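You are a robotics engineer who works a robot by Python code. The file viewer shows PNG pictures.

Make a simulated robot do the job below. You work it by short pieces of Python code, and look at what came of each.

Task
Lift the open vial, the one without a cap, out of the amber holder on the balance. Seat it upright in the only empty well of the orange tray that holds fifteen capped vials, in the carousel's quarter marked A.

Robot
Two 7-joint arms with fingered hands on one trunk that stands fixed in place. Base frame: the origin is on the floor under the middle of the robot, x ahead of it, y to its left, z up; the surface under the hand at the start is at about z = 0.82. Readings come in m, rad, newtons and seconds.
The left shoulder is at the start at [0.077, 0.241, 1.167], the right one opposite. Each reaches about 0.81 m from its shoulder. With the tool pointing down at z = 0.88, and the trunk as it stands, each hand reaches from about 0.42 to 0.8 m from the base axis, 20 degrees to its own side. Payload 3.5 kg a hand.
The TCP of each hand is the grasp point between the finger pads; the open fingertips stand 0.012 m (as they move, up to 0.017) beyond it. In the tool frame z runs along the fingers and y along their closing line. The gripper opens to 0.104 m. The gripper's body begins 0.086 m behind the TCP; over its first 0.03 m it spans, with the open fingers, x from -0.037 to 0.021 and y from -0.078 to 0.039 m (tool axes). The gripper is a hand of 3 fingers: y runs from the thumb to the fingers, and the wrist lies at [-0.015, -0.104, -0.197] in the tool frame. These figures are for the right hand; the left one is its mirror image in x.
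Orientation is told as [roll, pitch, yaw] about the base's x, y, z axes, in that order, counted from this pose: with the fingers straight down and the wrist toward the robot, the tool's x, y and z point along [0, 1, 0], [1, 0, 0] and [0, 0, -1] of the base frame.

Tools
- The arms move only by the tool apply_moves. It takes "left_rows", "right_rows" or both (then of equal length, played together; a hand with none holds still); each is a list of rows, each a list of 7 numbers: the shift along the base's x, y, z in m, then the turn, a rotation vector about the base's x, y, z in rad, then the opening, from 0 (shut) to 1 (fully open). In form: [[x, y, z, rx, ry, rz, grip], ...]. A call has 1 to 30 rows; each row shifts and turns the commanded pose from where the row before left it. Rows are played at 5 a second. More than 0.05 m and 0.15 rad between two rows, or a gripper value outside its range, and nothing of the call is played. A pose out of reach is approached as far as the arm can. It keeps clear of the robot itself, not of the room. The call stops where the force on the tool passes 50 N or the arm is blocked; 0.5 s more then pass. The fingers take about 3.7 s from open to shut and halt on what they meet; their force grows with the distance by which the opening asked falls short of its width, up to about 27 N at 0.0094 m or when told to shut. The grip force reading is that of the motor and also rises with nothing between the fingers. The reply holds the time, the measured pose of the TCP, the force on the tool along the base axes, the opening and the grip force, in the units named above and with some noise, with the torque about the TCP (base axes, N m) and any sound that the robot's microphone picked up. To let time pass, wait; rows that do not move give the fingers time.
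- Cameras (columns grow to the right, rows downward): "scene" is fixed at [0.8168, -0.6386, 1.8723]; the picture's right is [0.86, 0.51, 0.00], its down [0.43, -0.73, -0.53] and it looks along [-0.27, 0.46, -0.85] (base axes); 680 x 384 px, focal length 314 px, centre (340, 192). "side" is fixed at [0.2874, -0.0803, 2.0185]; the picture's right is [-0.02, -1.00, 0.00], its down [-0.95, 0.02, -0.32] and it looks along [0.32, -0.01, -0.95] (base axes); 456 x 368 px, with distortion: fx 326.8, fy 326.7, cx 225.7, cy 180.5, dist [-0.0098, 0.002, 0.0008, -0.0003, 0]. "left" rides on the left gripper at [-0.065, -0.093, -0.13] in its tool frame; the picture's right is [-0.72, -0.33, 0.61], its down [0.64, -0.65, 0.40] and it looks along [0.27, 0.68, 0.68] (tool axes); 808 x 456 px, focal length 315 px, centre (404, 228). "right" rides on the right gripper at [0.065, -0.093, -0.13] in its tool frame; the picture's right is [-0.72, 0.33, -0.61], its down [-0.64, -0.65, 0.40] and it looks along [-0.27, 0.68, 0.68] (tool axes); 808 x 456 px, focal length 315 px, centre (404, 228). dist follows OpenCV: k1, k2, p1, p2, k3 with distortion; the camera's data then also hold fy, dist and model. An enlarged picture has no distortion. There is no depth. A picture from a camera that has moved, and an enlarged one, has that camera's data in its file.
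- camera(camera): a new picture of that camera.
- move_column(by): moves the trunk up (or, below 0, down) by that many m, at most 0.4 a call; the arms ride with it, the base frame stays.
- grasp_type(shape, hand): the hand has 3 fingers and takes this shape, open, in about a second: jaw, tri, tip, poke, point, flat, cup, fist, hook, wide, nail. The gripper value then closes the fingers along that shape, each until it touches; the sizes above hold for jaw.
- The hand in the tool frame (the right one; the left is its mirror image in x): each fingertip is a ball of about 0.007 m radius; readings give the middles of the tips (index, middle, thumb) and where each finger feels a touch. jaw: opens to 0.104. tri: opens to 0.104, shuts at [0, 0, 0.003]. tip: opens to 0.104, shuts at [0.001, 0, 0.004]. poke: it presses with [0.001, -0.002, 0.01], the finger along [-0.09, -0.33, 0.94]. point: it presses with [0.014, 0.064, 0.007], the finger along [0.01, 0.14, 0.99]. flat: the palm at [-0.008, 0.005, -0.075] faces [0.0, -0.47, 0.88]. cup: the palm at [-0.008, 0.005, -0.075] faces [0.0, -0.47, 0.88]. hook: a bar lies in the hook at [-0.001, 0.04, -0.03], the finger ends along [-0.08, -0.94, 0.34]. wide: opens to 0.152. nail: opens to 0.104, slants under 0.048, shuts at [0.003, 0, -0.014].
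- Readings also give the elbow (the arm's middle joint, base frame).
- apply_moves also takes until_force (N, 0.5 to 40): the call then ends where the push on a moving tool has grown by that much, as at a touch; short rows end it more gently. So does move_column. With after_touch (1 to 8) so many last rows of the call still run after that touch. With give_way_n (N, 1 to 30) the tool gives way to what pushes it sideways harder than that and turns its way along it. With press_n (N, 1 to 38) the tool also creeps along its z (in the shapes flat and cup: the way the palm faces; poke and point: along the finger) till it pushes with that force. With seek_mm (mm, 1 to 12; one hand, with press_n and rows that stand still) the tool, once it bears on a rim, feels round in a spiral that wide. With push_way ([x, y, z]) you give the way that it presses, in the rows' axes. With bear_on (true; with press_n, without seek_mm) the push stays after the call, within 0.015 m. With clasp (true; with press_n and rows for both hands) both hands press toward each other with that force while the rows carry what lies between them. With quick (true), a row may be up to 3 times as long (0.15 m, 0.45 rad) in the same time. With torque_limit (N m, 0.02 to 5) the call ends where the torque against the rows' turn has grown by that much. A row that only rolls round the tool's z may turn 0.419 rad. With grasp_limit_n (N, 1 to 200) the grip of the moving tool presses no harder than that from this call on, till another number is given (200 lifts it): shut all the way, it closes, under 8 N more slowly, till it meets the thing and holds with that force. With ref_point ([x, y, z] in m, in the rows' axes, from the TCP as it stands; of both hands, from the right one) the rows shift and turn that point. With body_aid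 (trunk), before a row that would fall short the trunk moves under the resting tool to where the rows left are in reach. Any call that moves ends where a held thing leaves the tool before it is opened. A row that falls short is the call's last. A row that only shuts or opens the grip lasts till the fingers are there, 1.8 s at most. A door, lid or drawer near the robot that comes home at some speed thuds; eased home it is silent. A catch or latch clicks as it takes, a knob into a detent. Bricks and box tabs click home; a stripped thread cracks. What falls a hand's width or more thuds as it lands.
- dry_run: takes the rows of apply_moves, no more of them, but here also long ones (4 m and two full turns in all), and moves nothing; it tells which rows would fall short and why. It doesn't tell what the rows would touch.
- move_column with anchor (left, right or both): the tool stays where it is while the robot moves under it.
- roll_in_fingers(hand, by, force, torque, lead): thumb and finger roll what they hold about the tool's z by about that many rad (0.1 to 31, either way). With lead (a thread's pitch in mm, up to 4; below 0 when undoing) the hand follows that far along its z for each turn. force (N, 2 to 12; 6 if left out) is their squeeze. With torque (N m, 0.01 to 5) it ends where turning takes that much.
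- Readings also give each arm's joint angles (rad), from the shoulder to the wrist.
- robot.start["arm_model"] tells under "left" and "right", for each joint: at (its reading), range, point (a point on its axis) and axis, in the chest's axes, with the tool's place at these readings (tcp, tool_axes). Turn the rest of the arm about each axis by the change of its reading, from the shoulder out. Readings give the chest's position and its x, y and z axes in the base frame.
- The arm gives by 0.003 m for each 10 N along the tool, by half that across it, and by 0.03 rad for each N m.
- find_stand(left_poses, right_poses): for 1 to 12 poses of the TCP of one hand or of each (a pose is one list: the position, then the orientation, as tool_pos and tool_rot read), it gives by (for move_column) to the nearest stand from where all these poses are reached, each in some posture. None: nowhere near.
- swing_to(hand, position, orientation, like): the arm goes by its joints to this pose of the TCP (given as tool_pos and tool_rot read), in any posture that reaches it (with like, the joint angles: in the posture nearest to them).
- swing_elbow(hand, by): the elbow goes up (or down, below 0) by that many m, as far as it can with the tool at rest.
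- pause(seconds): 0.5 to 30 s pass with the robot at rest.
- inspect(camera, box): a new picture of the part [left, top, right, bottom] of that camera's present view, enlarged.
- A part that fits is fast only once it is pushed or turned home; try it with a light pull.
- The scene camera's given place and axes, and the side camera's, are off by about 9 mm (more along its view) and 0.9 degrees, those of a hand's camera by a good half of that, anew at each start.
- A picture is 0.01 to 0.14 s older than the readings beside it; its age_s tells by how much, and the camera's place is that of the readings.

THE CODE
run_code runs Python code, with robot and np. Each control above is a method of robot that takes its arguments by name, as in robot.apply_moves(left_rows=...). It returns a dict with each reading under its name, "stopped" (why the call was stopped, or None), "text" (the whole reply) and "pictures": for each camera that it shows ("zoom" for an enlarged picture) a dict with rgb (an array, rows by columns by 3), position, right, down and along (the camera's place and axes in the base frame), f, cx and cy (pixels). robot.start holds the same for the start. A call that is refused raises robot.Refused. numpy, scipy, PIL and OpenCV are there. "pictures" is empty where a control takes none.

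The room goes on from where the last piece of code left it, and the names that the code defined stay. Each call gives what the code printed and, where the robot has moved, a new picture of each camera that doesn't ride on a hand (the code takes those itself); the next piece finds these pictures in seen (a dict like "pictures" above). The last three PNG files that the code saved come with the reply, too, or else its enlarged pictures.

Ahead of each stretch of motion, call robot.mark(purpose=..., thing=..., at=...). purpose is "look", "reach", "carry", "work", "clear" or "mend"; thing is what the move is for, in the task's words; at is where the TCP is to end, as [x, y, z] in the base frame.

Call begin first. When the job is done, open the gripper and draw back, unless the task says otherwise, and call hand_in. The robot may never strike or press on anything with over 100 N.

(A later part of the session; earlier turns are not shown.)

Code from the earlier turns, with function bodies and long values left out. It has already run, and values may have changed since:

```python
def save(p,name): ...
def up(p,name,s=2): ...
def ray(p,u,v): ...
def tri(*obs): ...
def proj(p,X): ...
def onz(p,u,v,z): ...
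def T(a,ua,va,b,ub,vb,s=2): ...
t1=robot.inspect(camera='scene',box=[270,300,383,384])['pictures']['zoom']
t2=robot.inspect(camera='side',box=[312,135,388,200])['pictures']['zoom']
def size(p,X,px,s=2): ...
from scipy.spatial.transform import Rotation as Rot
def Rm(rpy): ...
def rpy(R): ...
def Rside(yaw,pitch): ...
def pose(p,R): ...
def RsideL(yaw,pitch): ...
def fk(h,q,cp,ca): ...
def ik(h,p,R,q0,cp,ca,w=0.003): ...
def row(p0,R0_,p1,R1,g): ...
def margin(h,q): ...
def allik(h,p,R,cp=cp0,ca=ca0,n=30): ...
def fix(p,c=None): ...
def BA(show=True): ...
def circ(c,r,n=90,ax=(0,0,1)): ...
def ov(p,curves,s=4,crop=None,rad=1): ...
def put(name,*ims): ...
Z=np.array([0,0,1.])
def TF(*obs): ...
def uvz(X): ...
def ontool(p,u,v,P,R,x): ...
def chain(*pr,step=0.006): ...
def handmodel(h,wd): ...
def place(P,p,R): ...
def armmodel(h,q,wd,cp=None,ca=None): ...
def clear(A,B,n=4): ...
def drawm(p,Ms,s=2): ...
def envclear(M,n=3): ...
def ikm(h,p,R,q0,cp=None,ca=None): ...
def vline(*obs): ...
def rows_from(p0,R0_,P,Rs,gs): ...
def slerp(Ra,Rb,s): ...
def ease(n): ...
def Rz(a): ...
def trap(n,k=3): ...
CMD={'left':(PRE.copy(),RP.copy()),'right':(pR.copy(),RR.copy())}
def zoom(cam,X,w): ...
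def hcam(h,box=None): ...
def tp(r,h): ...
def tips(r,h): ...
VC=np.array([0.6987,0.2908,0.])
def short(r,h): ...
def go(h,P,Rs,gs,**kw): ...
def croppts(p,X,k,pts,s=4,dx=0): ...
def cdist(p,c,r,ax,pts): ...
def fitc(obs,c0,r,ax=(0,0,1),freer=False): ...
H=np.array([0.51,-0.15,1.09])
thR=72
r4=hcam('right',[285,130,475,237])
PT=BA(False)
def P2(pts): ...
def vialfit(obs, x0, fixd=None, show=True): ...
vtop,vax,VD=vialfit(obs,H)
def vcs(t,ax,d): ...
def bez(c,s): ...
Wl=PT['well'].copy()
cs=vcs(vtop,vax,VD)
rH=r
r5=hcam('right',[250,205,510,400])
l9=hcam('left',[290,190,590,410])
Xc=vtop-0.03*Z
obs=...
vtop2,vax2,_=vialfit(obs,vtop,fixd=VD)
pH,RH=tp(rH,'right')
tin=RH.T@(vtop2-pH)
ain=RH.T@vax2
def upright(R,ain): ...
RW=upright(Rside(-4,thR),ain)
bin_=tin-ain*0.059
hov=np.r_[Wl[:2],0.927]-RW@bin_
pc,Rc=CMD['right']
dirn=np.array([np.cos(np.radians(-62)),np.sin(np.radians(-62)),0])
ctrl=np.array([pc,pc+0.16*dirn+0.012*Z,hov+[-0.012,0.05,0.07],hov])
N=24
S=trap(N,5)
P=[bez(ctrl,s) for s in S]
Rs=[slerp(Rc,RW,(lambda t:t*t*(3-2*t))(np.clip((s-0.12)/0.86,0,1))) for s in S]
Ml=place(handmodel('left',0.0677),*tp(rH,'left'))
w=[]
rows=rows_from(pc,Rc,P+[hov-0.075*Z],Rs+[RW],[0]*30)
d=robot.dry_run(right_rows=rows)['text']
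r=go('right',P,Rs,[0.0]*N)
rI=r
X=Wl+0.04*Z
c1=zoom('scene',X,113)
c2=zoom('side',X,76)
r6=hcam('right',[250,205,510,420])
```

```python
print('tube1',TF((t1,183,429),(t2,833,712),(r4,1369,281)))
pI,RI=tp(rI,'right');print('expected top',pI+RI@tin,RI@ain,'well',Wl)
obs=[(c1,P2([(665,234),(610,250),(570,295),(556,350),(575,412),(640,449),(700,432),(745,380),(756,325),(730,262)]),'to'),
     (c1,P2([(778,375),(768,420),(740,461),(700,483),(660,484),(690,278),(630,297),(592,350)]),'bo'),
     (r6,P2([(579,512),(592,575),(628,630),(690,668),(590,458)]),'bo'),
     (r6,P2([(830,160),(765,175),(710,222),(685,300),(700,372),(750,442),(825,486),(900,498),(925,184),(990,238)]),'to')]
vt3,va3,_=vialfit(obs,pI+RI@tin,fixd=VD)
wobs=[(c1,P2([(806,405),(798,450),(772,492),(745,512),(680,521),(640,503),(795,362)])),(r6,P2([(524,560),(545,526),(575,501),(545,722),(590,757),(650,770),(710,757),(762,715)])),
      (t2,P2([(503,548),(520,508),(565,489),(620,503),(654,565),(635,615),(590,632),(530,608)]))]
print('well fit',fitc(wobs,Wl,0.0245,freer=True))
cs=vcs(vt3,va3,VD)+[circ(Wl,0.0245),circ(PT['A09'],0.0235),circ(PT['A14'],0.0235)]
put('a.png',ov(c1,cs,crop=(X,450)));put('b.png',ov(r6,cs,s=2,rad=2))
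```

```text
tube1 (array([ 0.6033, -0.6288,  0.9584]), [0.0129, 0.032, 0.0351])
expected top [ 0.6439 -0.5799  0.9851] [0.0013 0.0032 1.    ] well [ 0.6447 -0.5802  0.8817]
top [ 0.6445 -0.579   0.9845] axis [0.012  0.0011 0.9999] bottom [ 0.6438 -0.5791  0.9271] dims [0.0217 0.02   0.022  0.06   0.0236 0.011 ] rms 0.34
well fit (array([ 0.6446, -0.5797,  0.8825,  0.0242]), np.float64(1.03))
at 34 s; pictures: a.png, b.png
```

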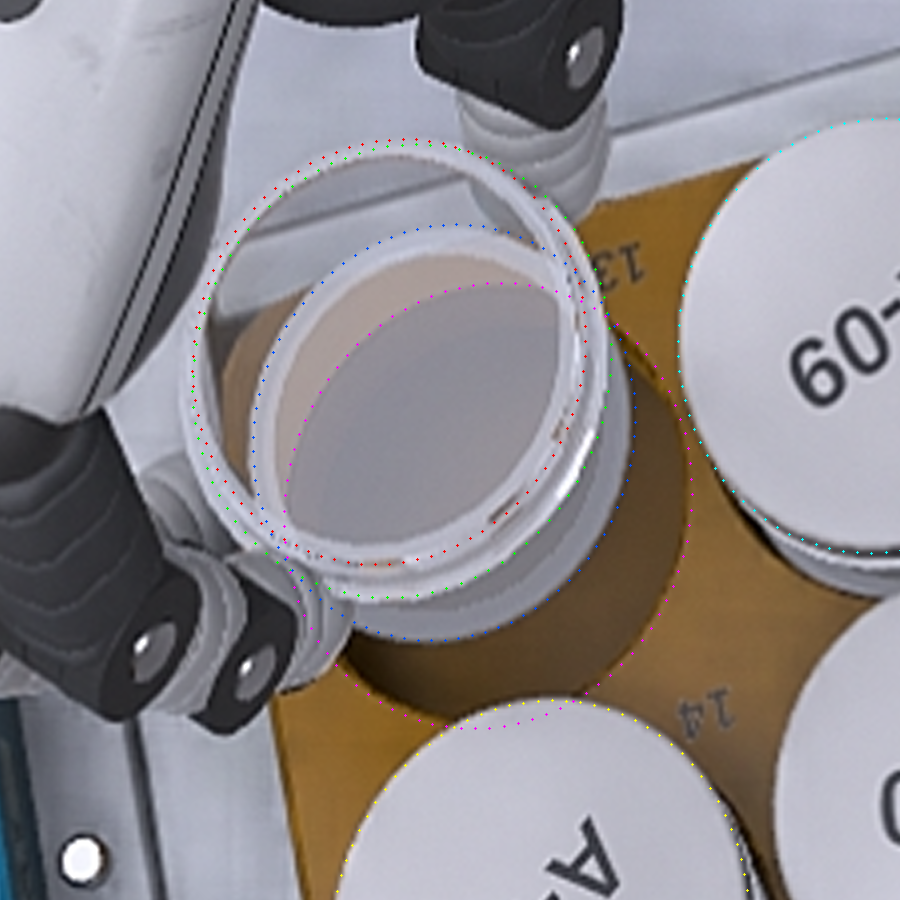

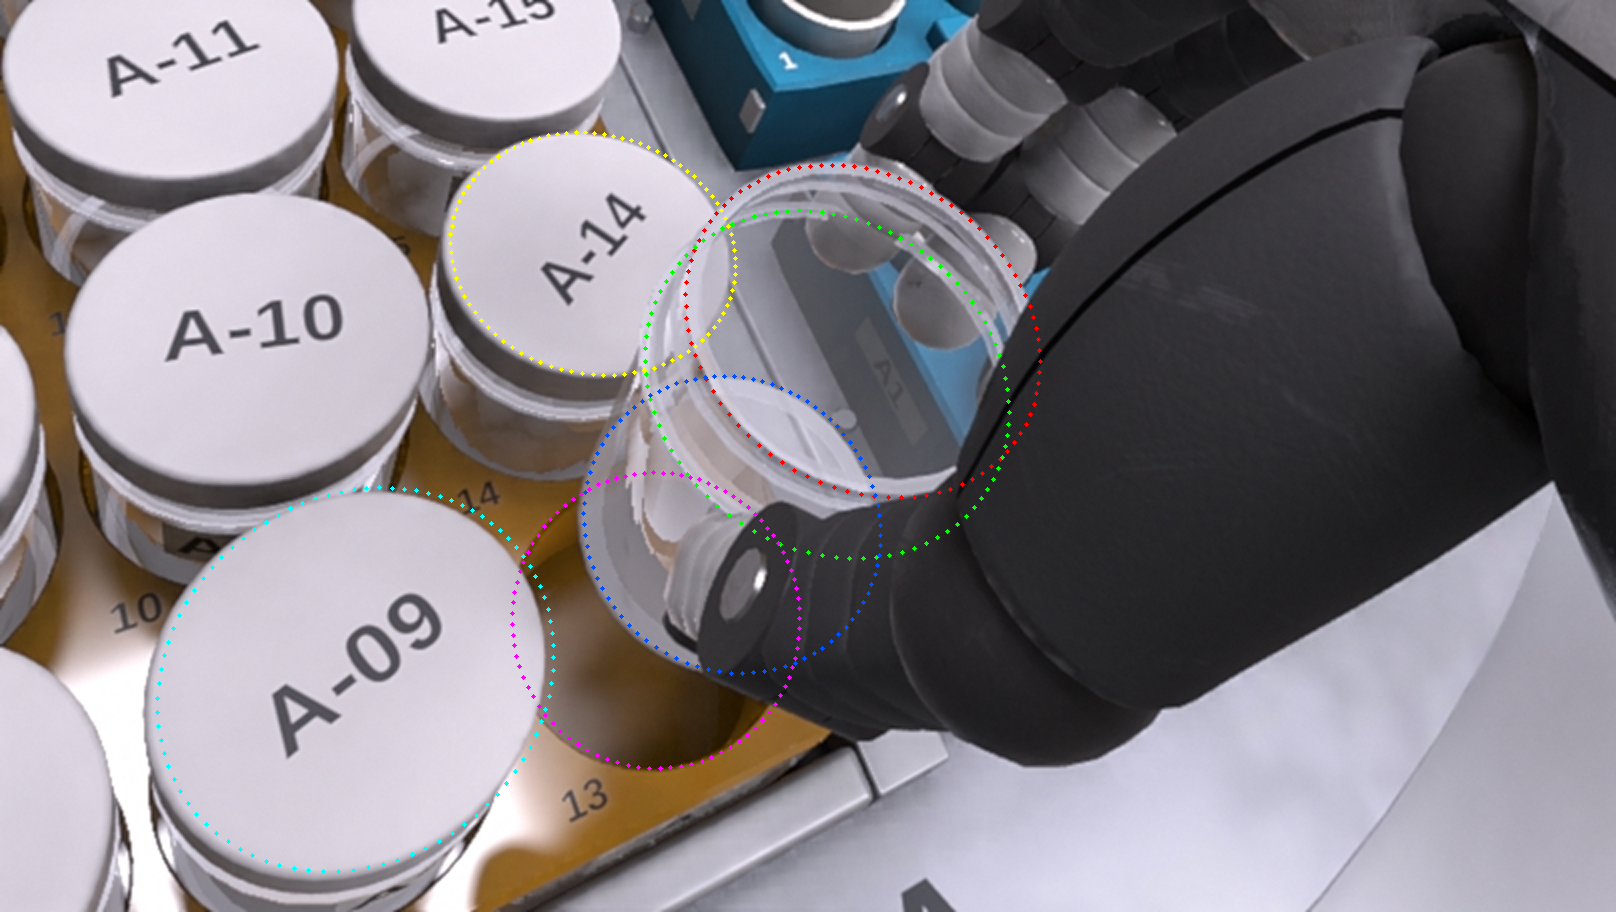

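```python
tb,e=TF((t1,183,429),(t2,833,712));print('tube1',tb,e)
pc,Rc=CMD['right'];corr=np.array([0.0007,-0.0009,0])
Nb={k:np.vstack([np.c_[circ(PT[k]-d*Z,0.0225,48),np.full(48,0.001)] for d in (0.001,0.007,0.014,0.02)]) for k in('A09','A14')};Nb['tube']=np.c_[circ(tb-0.001*Z,0.018,36),np.full(36,0.001)]
cl=clear(place(handmodel('right',0.036),pI+corr-0.071*Z,RI),Nb,6);print(cl)
assert all(c[0]>0.003 for c in cl if c[2]=='tube')
dz=np.cumsum([0.003]+[0.005]*11+[0.004,0.003,0.002]+[0.00125]*8)
P=[pc+corr*min(1,d/0.02)-d*Z for d in dz]
robot.mark(purpose='carry',thing='the open vial, into the empty well of the orange tray A',at=[float(a) for a in pc+corr-0.071*Z])
r=go('right',P,[Rc]*len(P),[0.0]*len(P),until_force=2.5);short(r,'right');rJ=r
X=Wl+0.02*Z
c1=zoom('scene',X,113);r6=hcam('right',[250,205,510,420]);l9=hcam('left',[410,330,570,440])
up(c1,'a.png');up(r6,'b.png');up(l9,'c.png')
```

```text
tube1 [ 0.5857 -0.6406  0.9058] [0.0002, 0.0002]
[(0.0032, 'index', 'A14'), (0.0071, 'thumb', 'A09'), (0.0107, 'middle', 'tube'), (0.0195, 'middle', 'A14'), (0.0371, 'thumb', 'A14'), (0.0398, 'index', 'tube')]
clock: 38.7
right_tool_pos: [0.6435, -0.5826, 0.9008]
right_tool_rot: [0.321, -0.029, -1.638]
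right_force: [0.3, -0.1, 2.3]
right_ft_torque: [0.03, 0.01, 0.03]
right_grip_width: 0.0345
right_grasp_force: 8.3
right_shape: jaw
right_fingertips: [[0.0049, 0.0235, 0.0045], [-0.0115, 0.0222, 0.0037], [0.0004, -0.0282, 0.0036]]
right_touch: [[0.005, 0.0183, 0.0037], [-0.0085, 0.0186, 0.0045], [0.0001, -0.0223, 0.0039]]
right_joint angles: [1.785, 0.778, -2.122, 0.831, -1.972, 1.089, -1.093]
right_elbow: [0.3092, -0.4369, 1.1648]
right joints allow a turn about the tool's z of: [0.175, -1.222]
chest position: [0.057, -0.0009, 1.1687]
stopped in row 20 (right hand): the force on the tool changed by as much as was asked; the commanded pose now lies on the row's line, as far along as the tool got
at 39 s; pictures: scene, side, a.png, b.png, c.png
```

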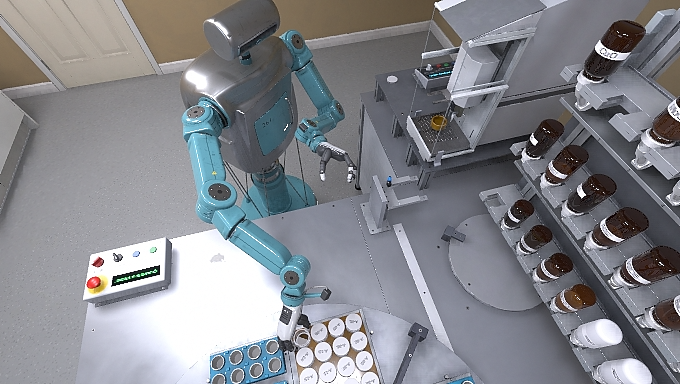

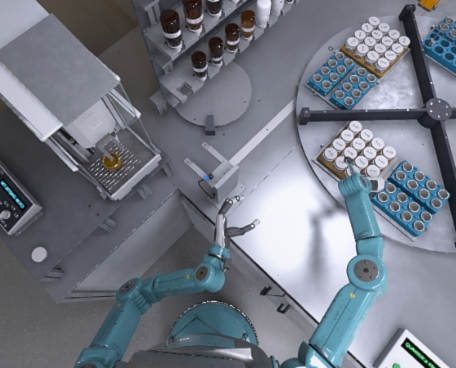

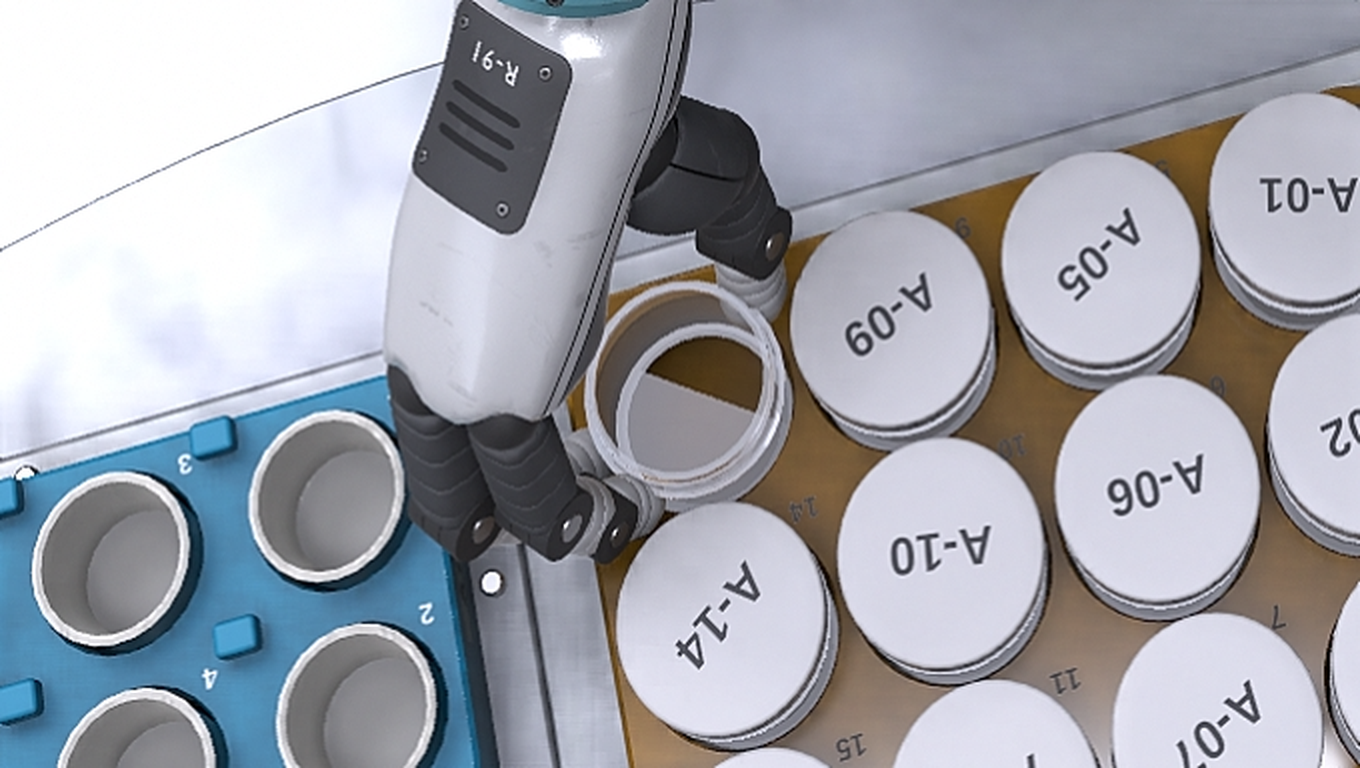

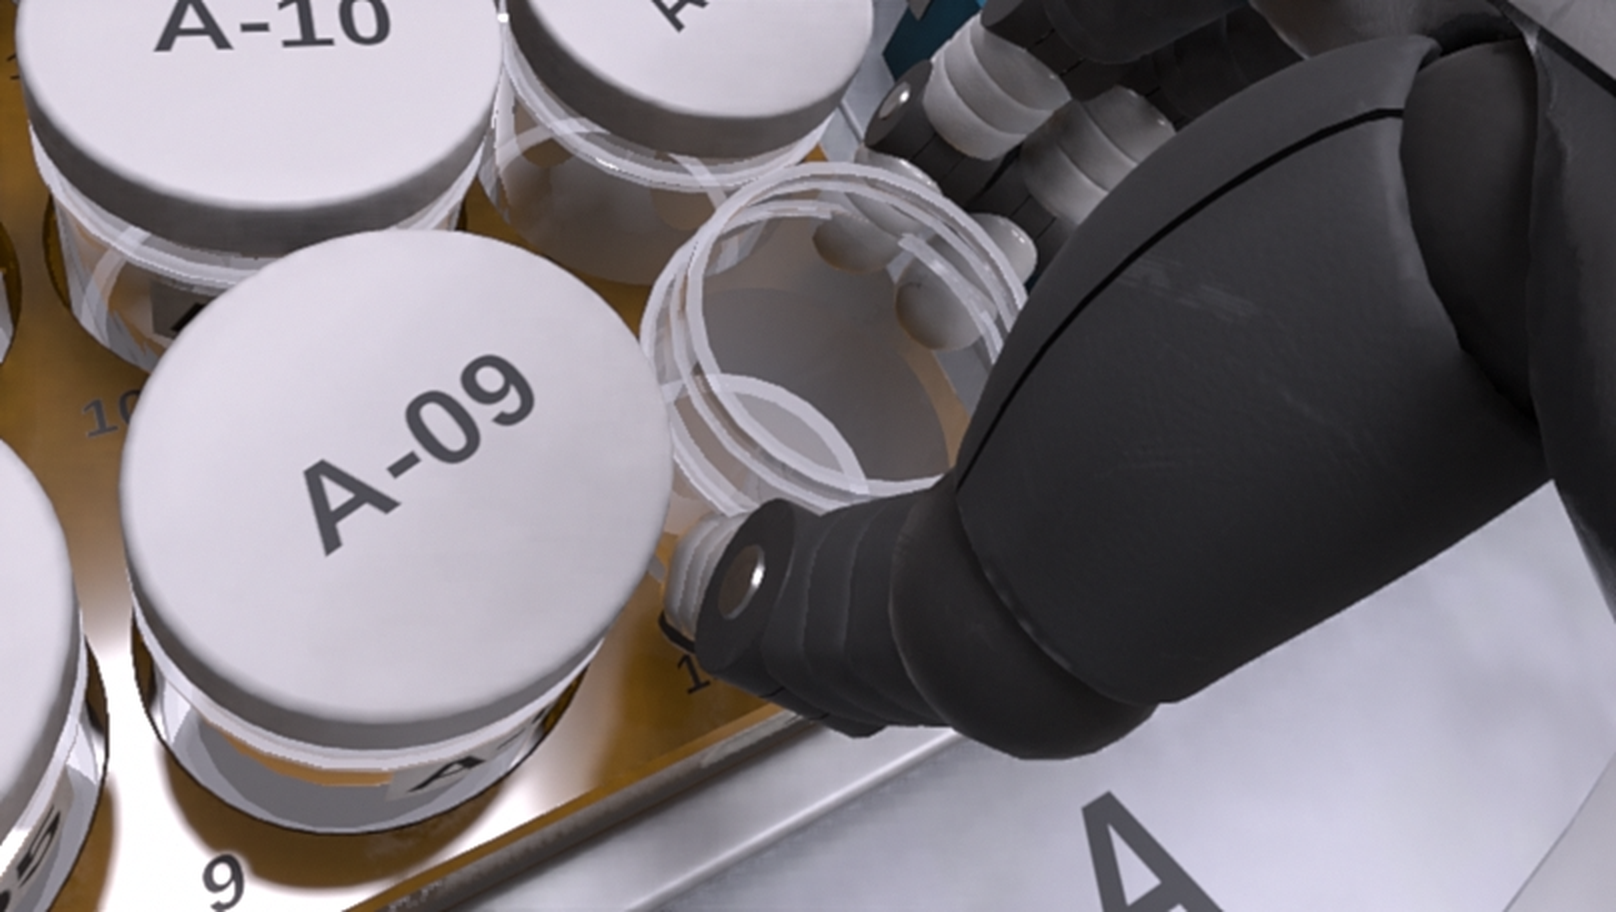

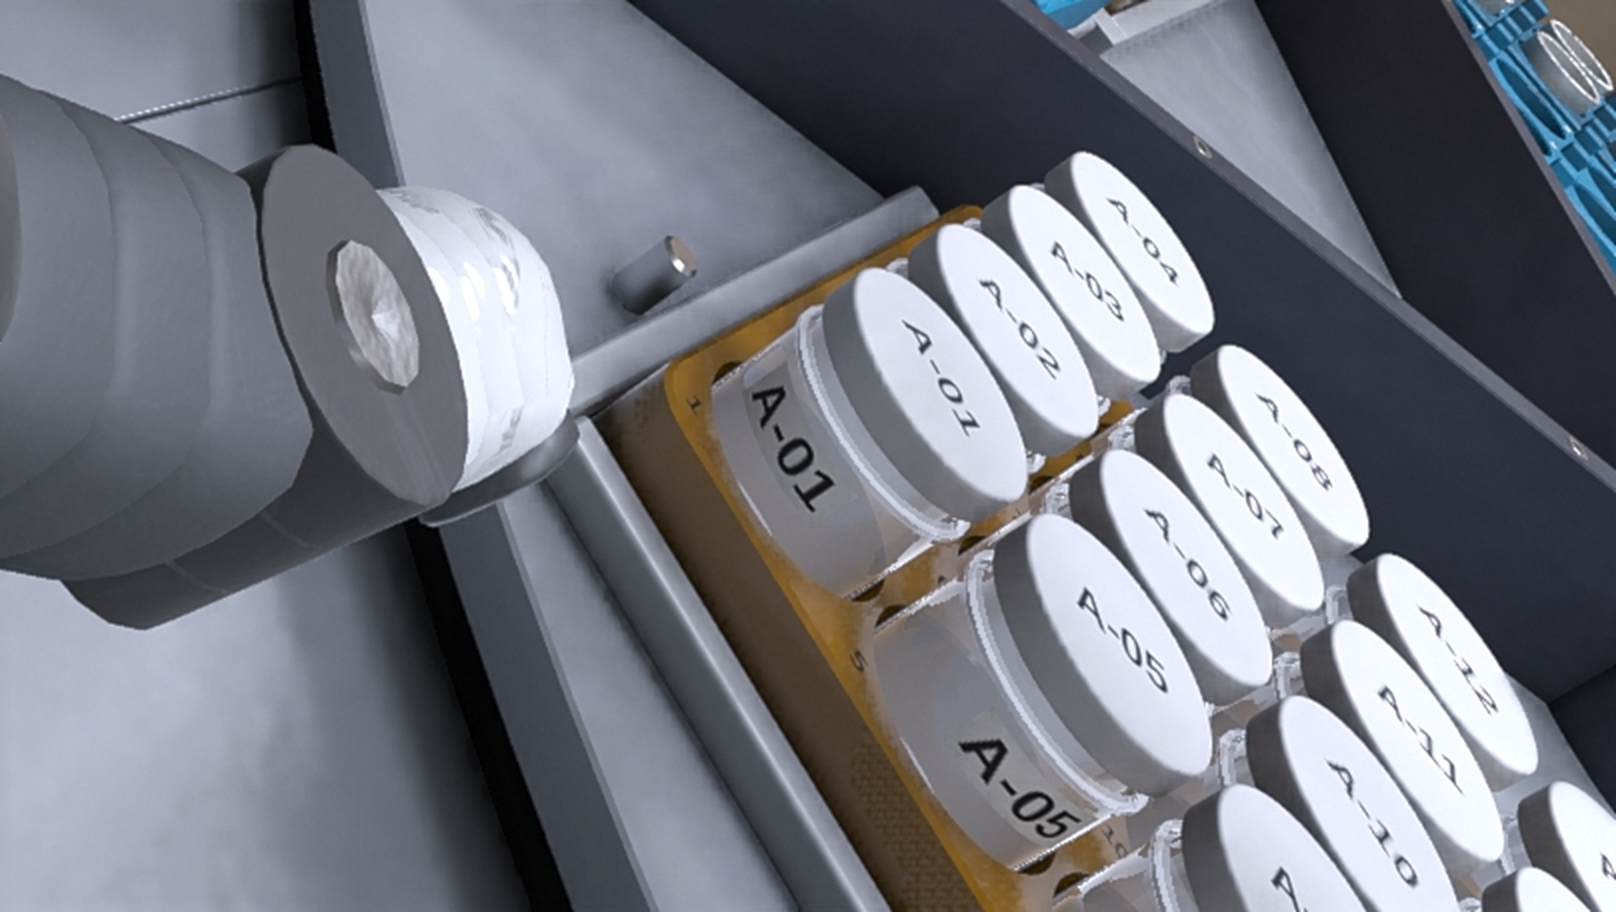

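```python
pc,Rc=CMD['right'];p1=pc+[-0.001,0.001,0.0005];pend=p1+[-0.06,0.05,0.13]
print(clear(place(handmodel('right',0.056),p1,Rc),Nb,4))
ctrl=np.array([p1+0.04*Z,p1+0.08*Z,pend+[0.02,-0.017,-0.02],pend])
P=[p1+d*Z for d in (0,0.004,0.011,0.02,0.03,0.04)]+[bez(ctrl,s) for s in (0.12,0.27,0.44,0.61,0.77,0.89,0.97,1)]
gs=[0.54]*6+[0.54+0.46*(i+1)/8 for i in range(8)]
d=robot.dry_run(right_rows=rows_from(pc,Rc,P,[Rc]*14,gs))['text'];print(d);assert d.startswith('every row')
robot.mark(purpose='clear',thing='the open vial seated in tray A',at=[float(a) for a in pend])
r=go('right',[pc],[Rc],[0.54]);short(r,'right')
if not r['stopped'] and r['right_grip_width']>0.052 and 'right_touch' not in r['text']:
    r=go('right',P,[Rc]*14,gs);short(r,'right')
c1=zoom('scene',Wl+[0.04,0,0.02],130);r6=hcam('right');c3=zoom('scene',VC+1.03*Z,113)
up(c1,'a.png');up(r6,'b.png');up(c3,'c.png')
```

```text
[(0.0032, 'index', 'A14'), (0.0039, 'thumb', 'A09'), (0.0104, 'middle', 'tube'), (0.0189, 'middle', 'A14')]
every row is in reach
right fingertips at the last pose, as now bent (base frame): [[0.586, -0.555, 1.03], [0.571, -0.553, 1.025], [0.585, -0.504, 1.028]]
clock: 40.0
right_tool_pos: [0.6428, -0.5823, 0.9004]
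right_tool_rot: [0.321, -0.029, -1.638]
right_force: [0.0, 0.4, -0.1]
right_mean force: [0.03, 0.01, 0.58]
right_ft_torque: [-0.02, 0.03, -0.02]
right_grip_width: 0.0543
right_grasp_force: 0.1
right_shape: jaw
right_fingertips: [[0.0062, 0.0347, 0.0045], [-0.0118, 0.0355, 0.0042], [-0.0002, -0.0357, 0.0028]]
right_joint angles: [1.784, 0.778, -2.124, 0.829, -1.974, 1.089, -1.093]
right_elbow: [0.3092, -0.4369, 1.1648]
right joints allow a turn about the tool's z of: [0.175, -1.222]
chest position: [0.0571, -0.001, 1.1686]
clock: 43.1
right_tool_pos: [0.5833, -0.5317, 1.0315]
right_tool_rot: [0.323, -0.031, -1.641]
right_force: [0.3, 0.2, 0.4]
right_ft_torque: [0.0, 0.03, 0.0]
right_grip_width: 0.0992
right_grasp_force: 0.1
right_shape: jaw
right_fingertips: [[0.0062, 0.0591, 0.0025], [-0.01, 0.0592, 0.004], [0.0002, -0.0586, 0.001]]
right_joint angles: [2.19, 1.025, -2.108, 1.445, -2.061, 1.513, -0.991]
right_elbow: [0.2425, -0.4843, 1.2297]
right joints allow a turn about the tool's z of: [1.047, -1.571]
chest position: [0.0571, -0.001, 1.1686]
at 43 s; pictures: scene, side, a.png, b.png, c.png
```

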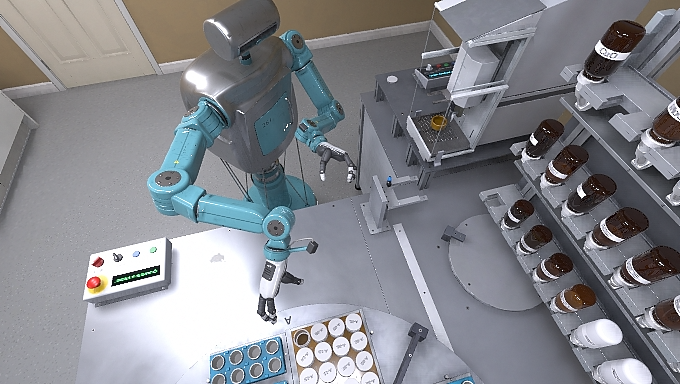

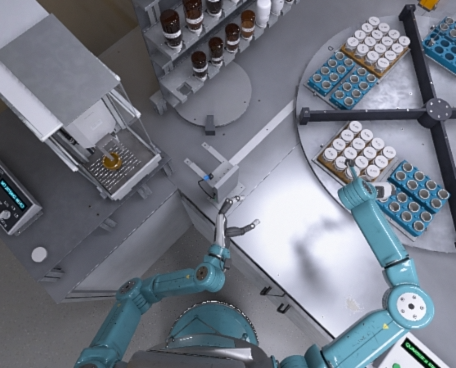

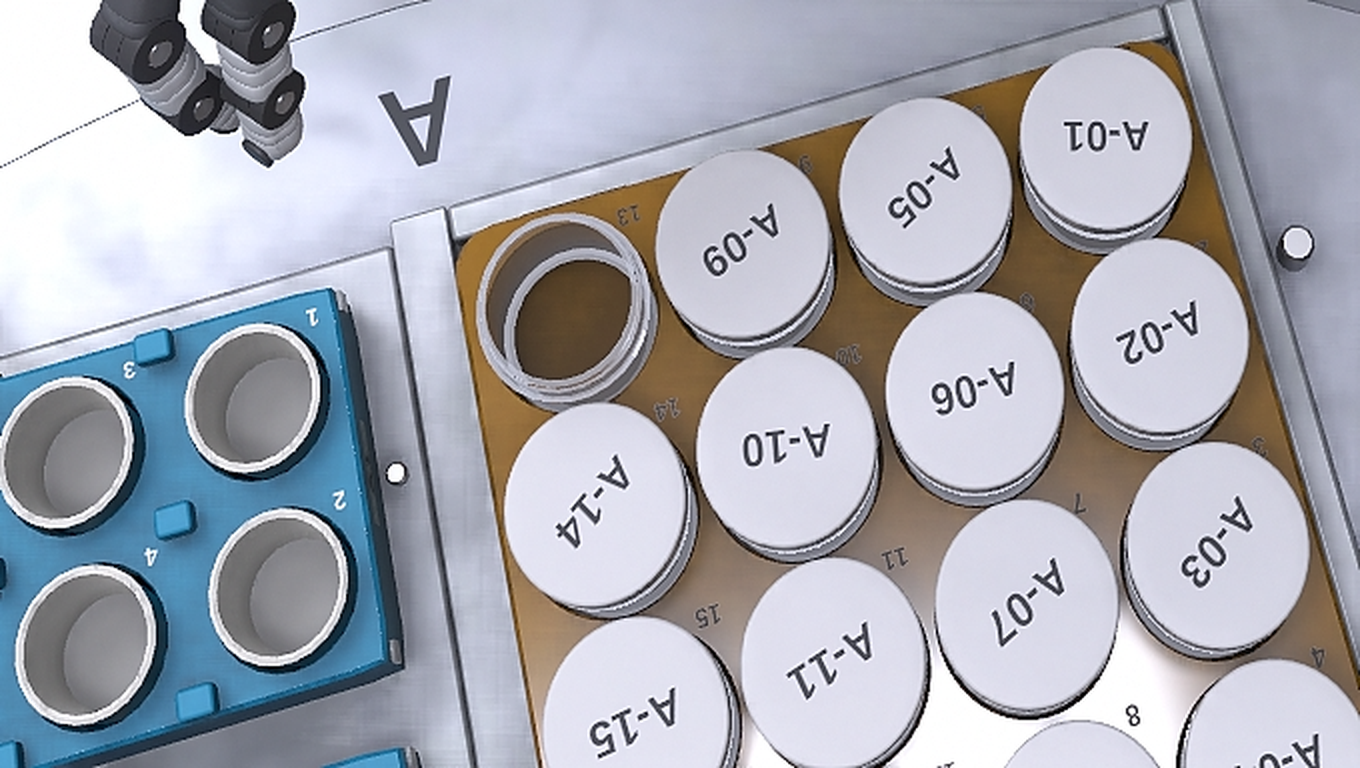

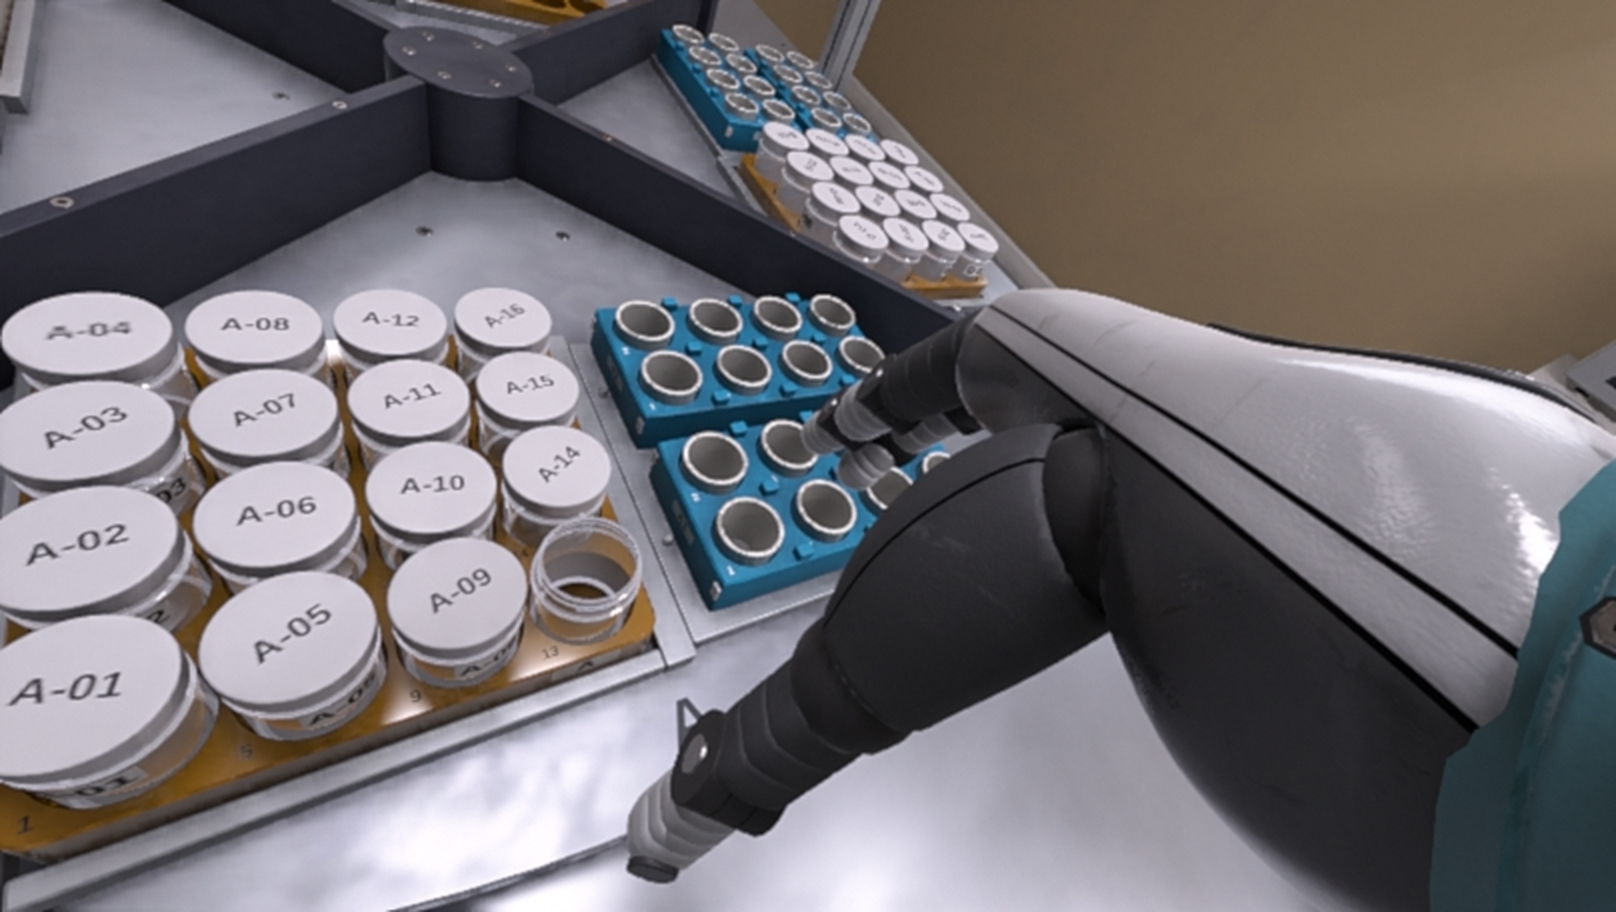

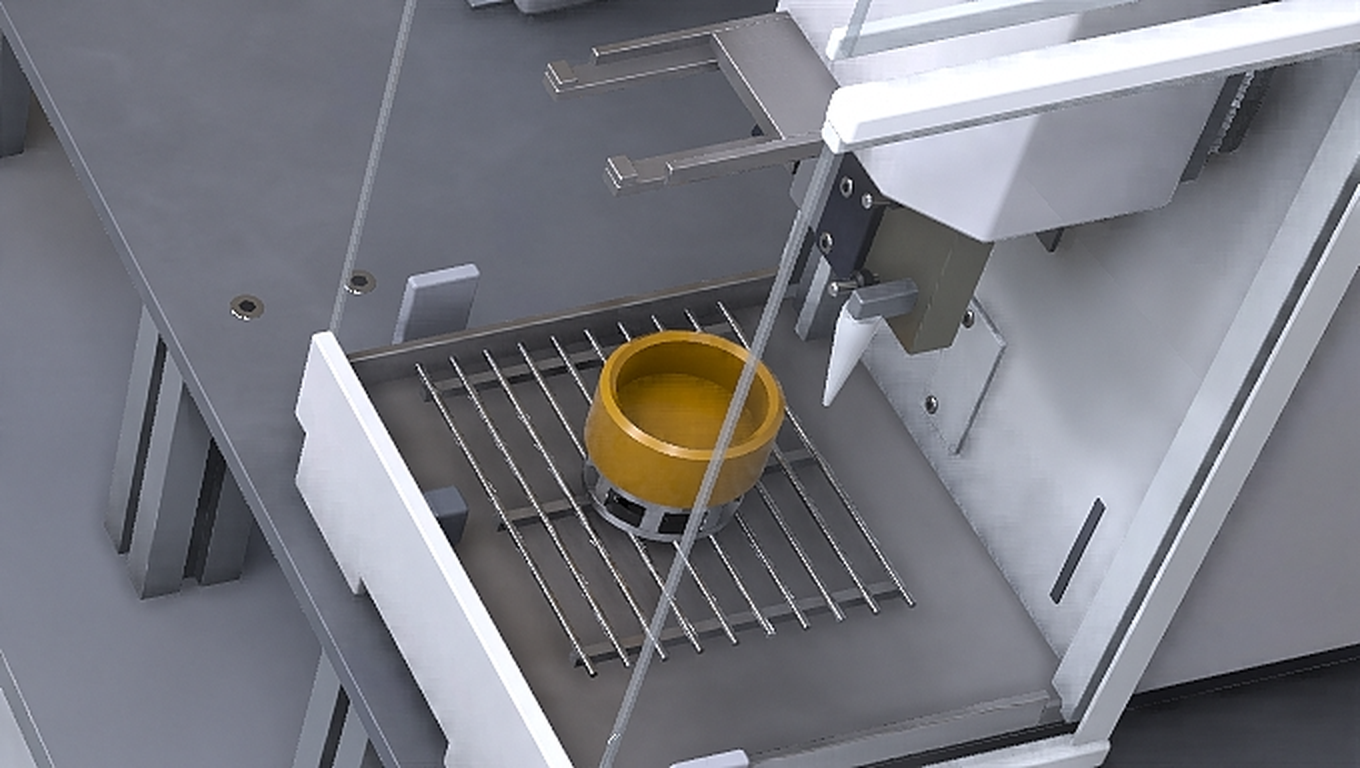

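Request:
hand_in()

```text
Handed in.
```

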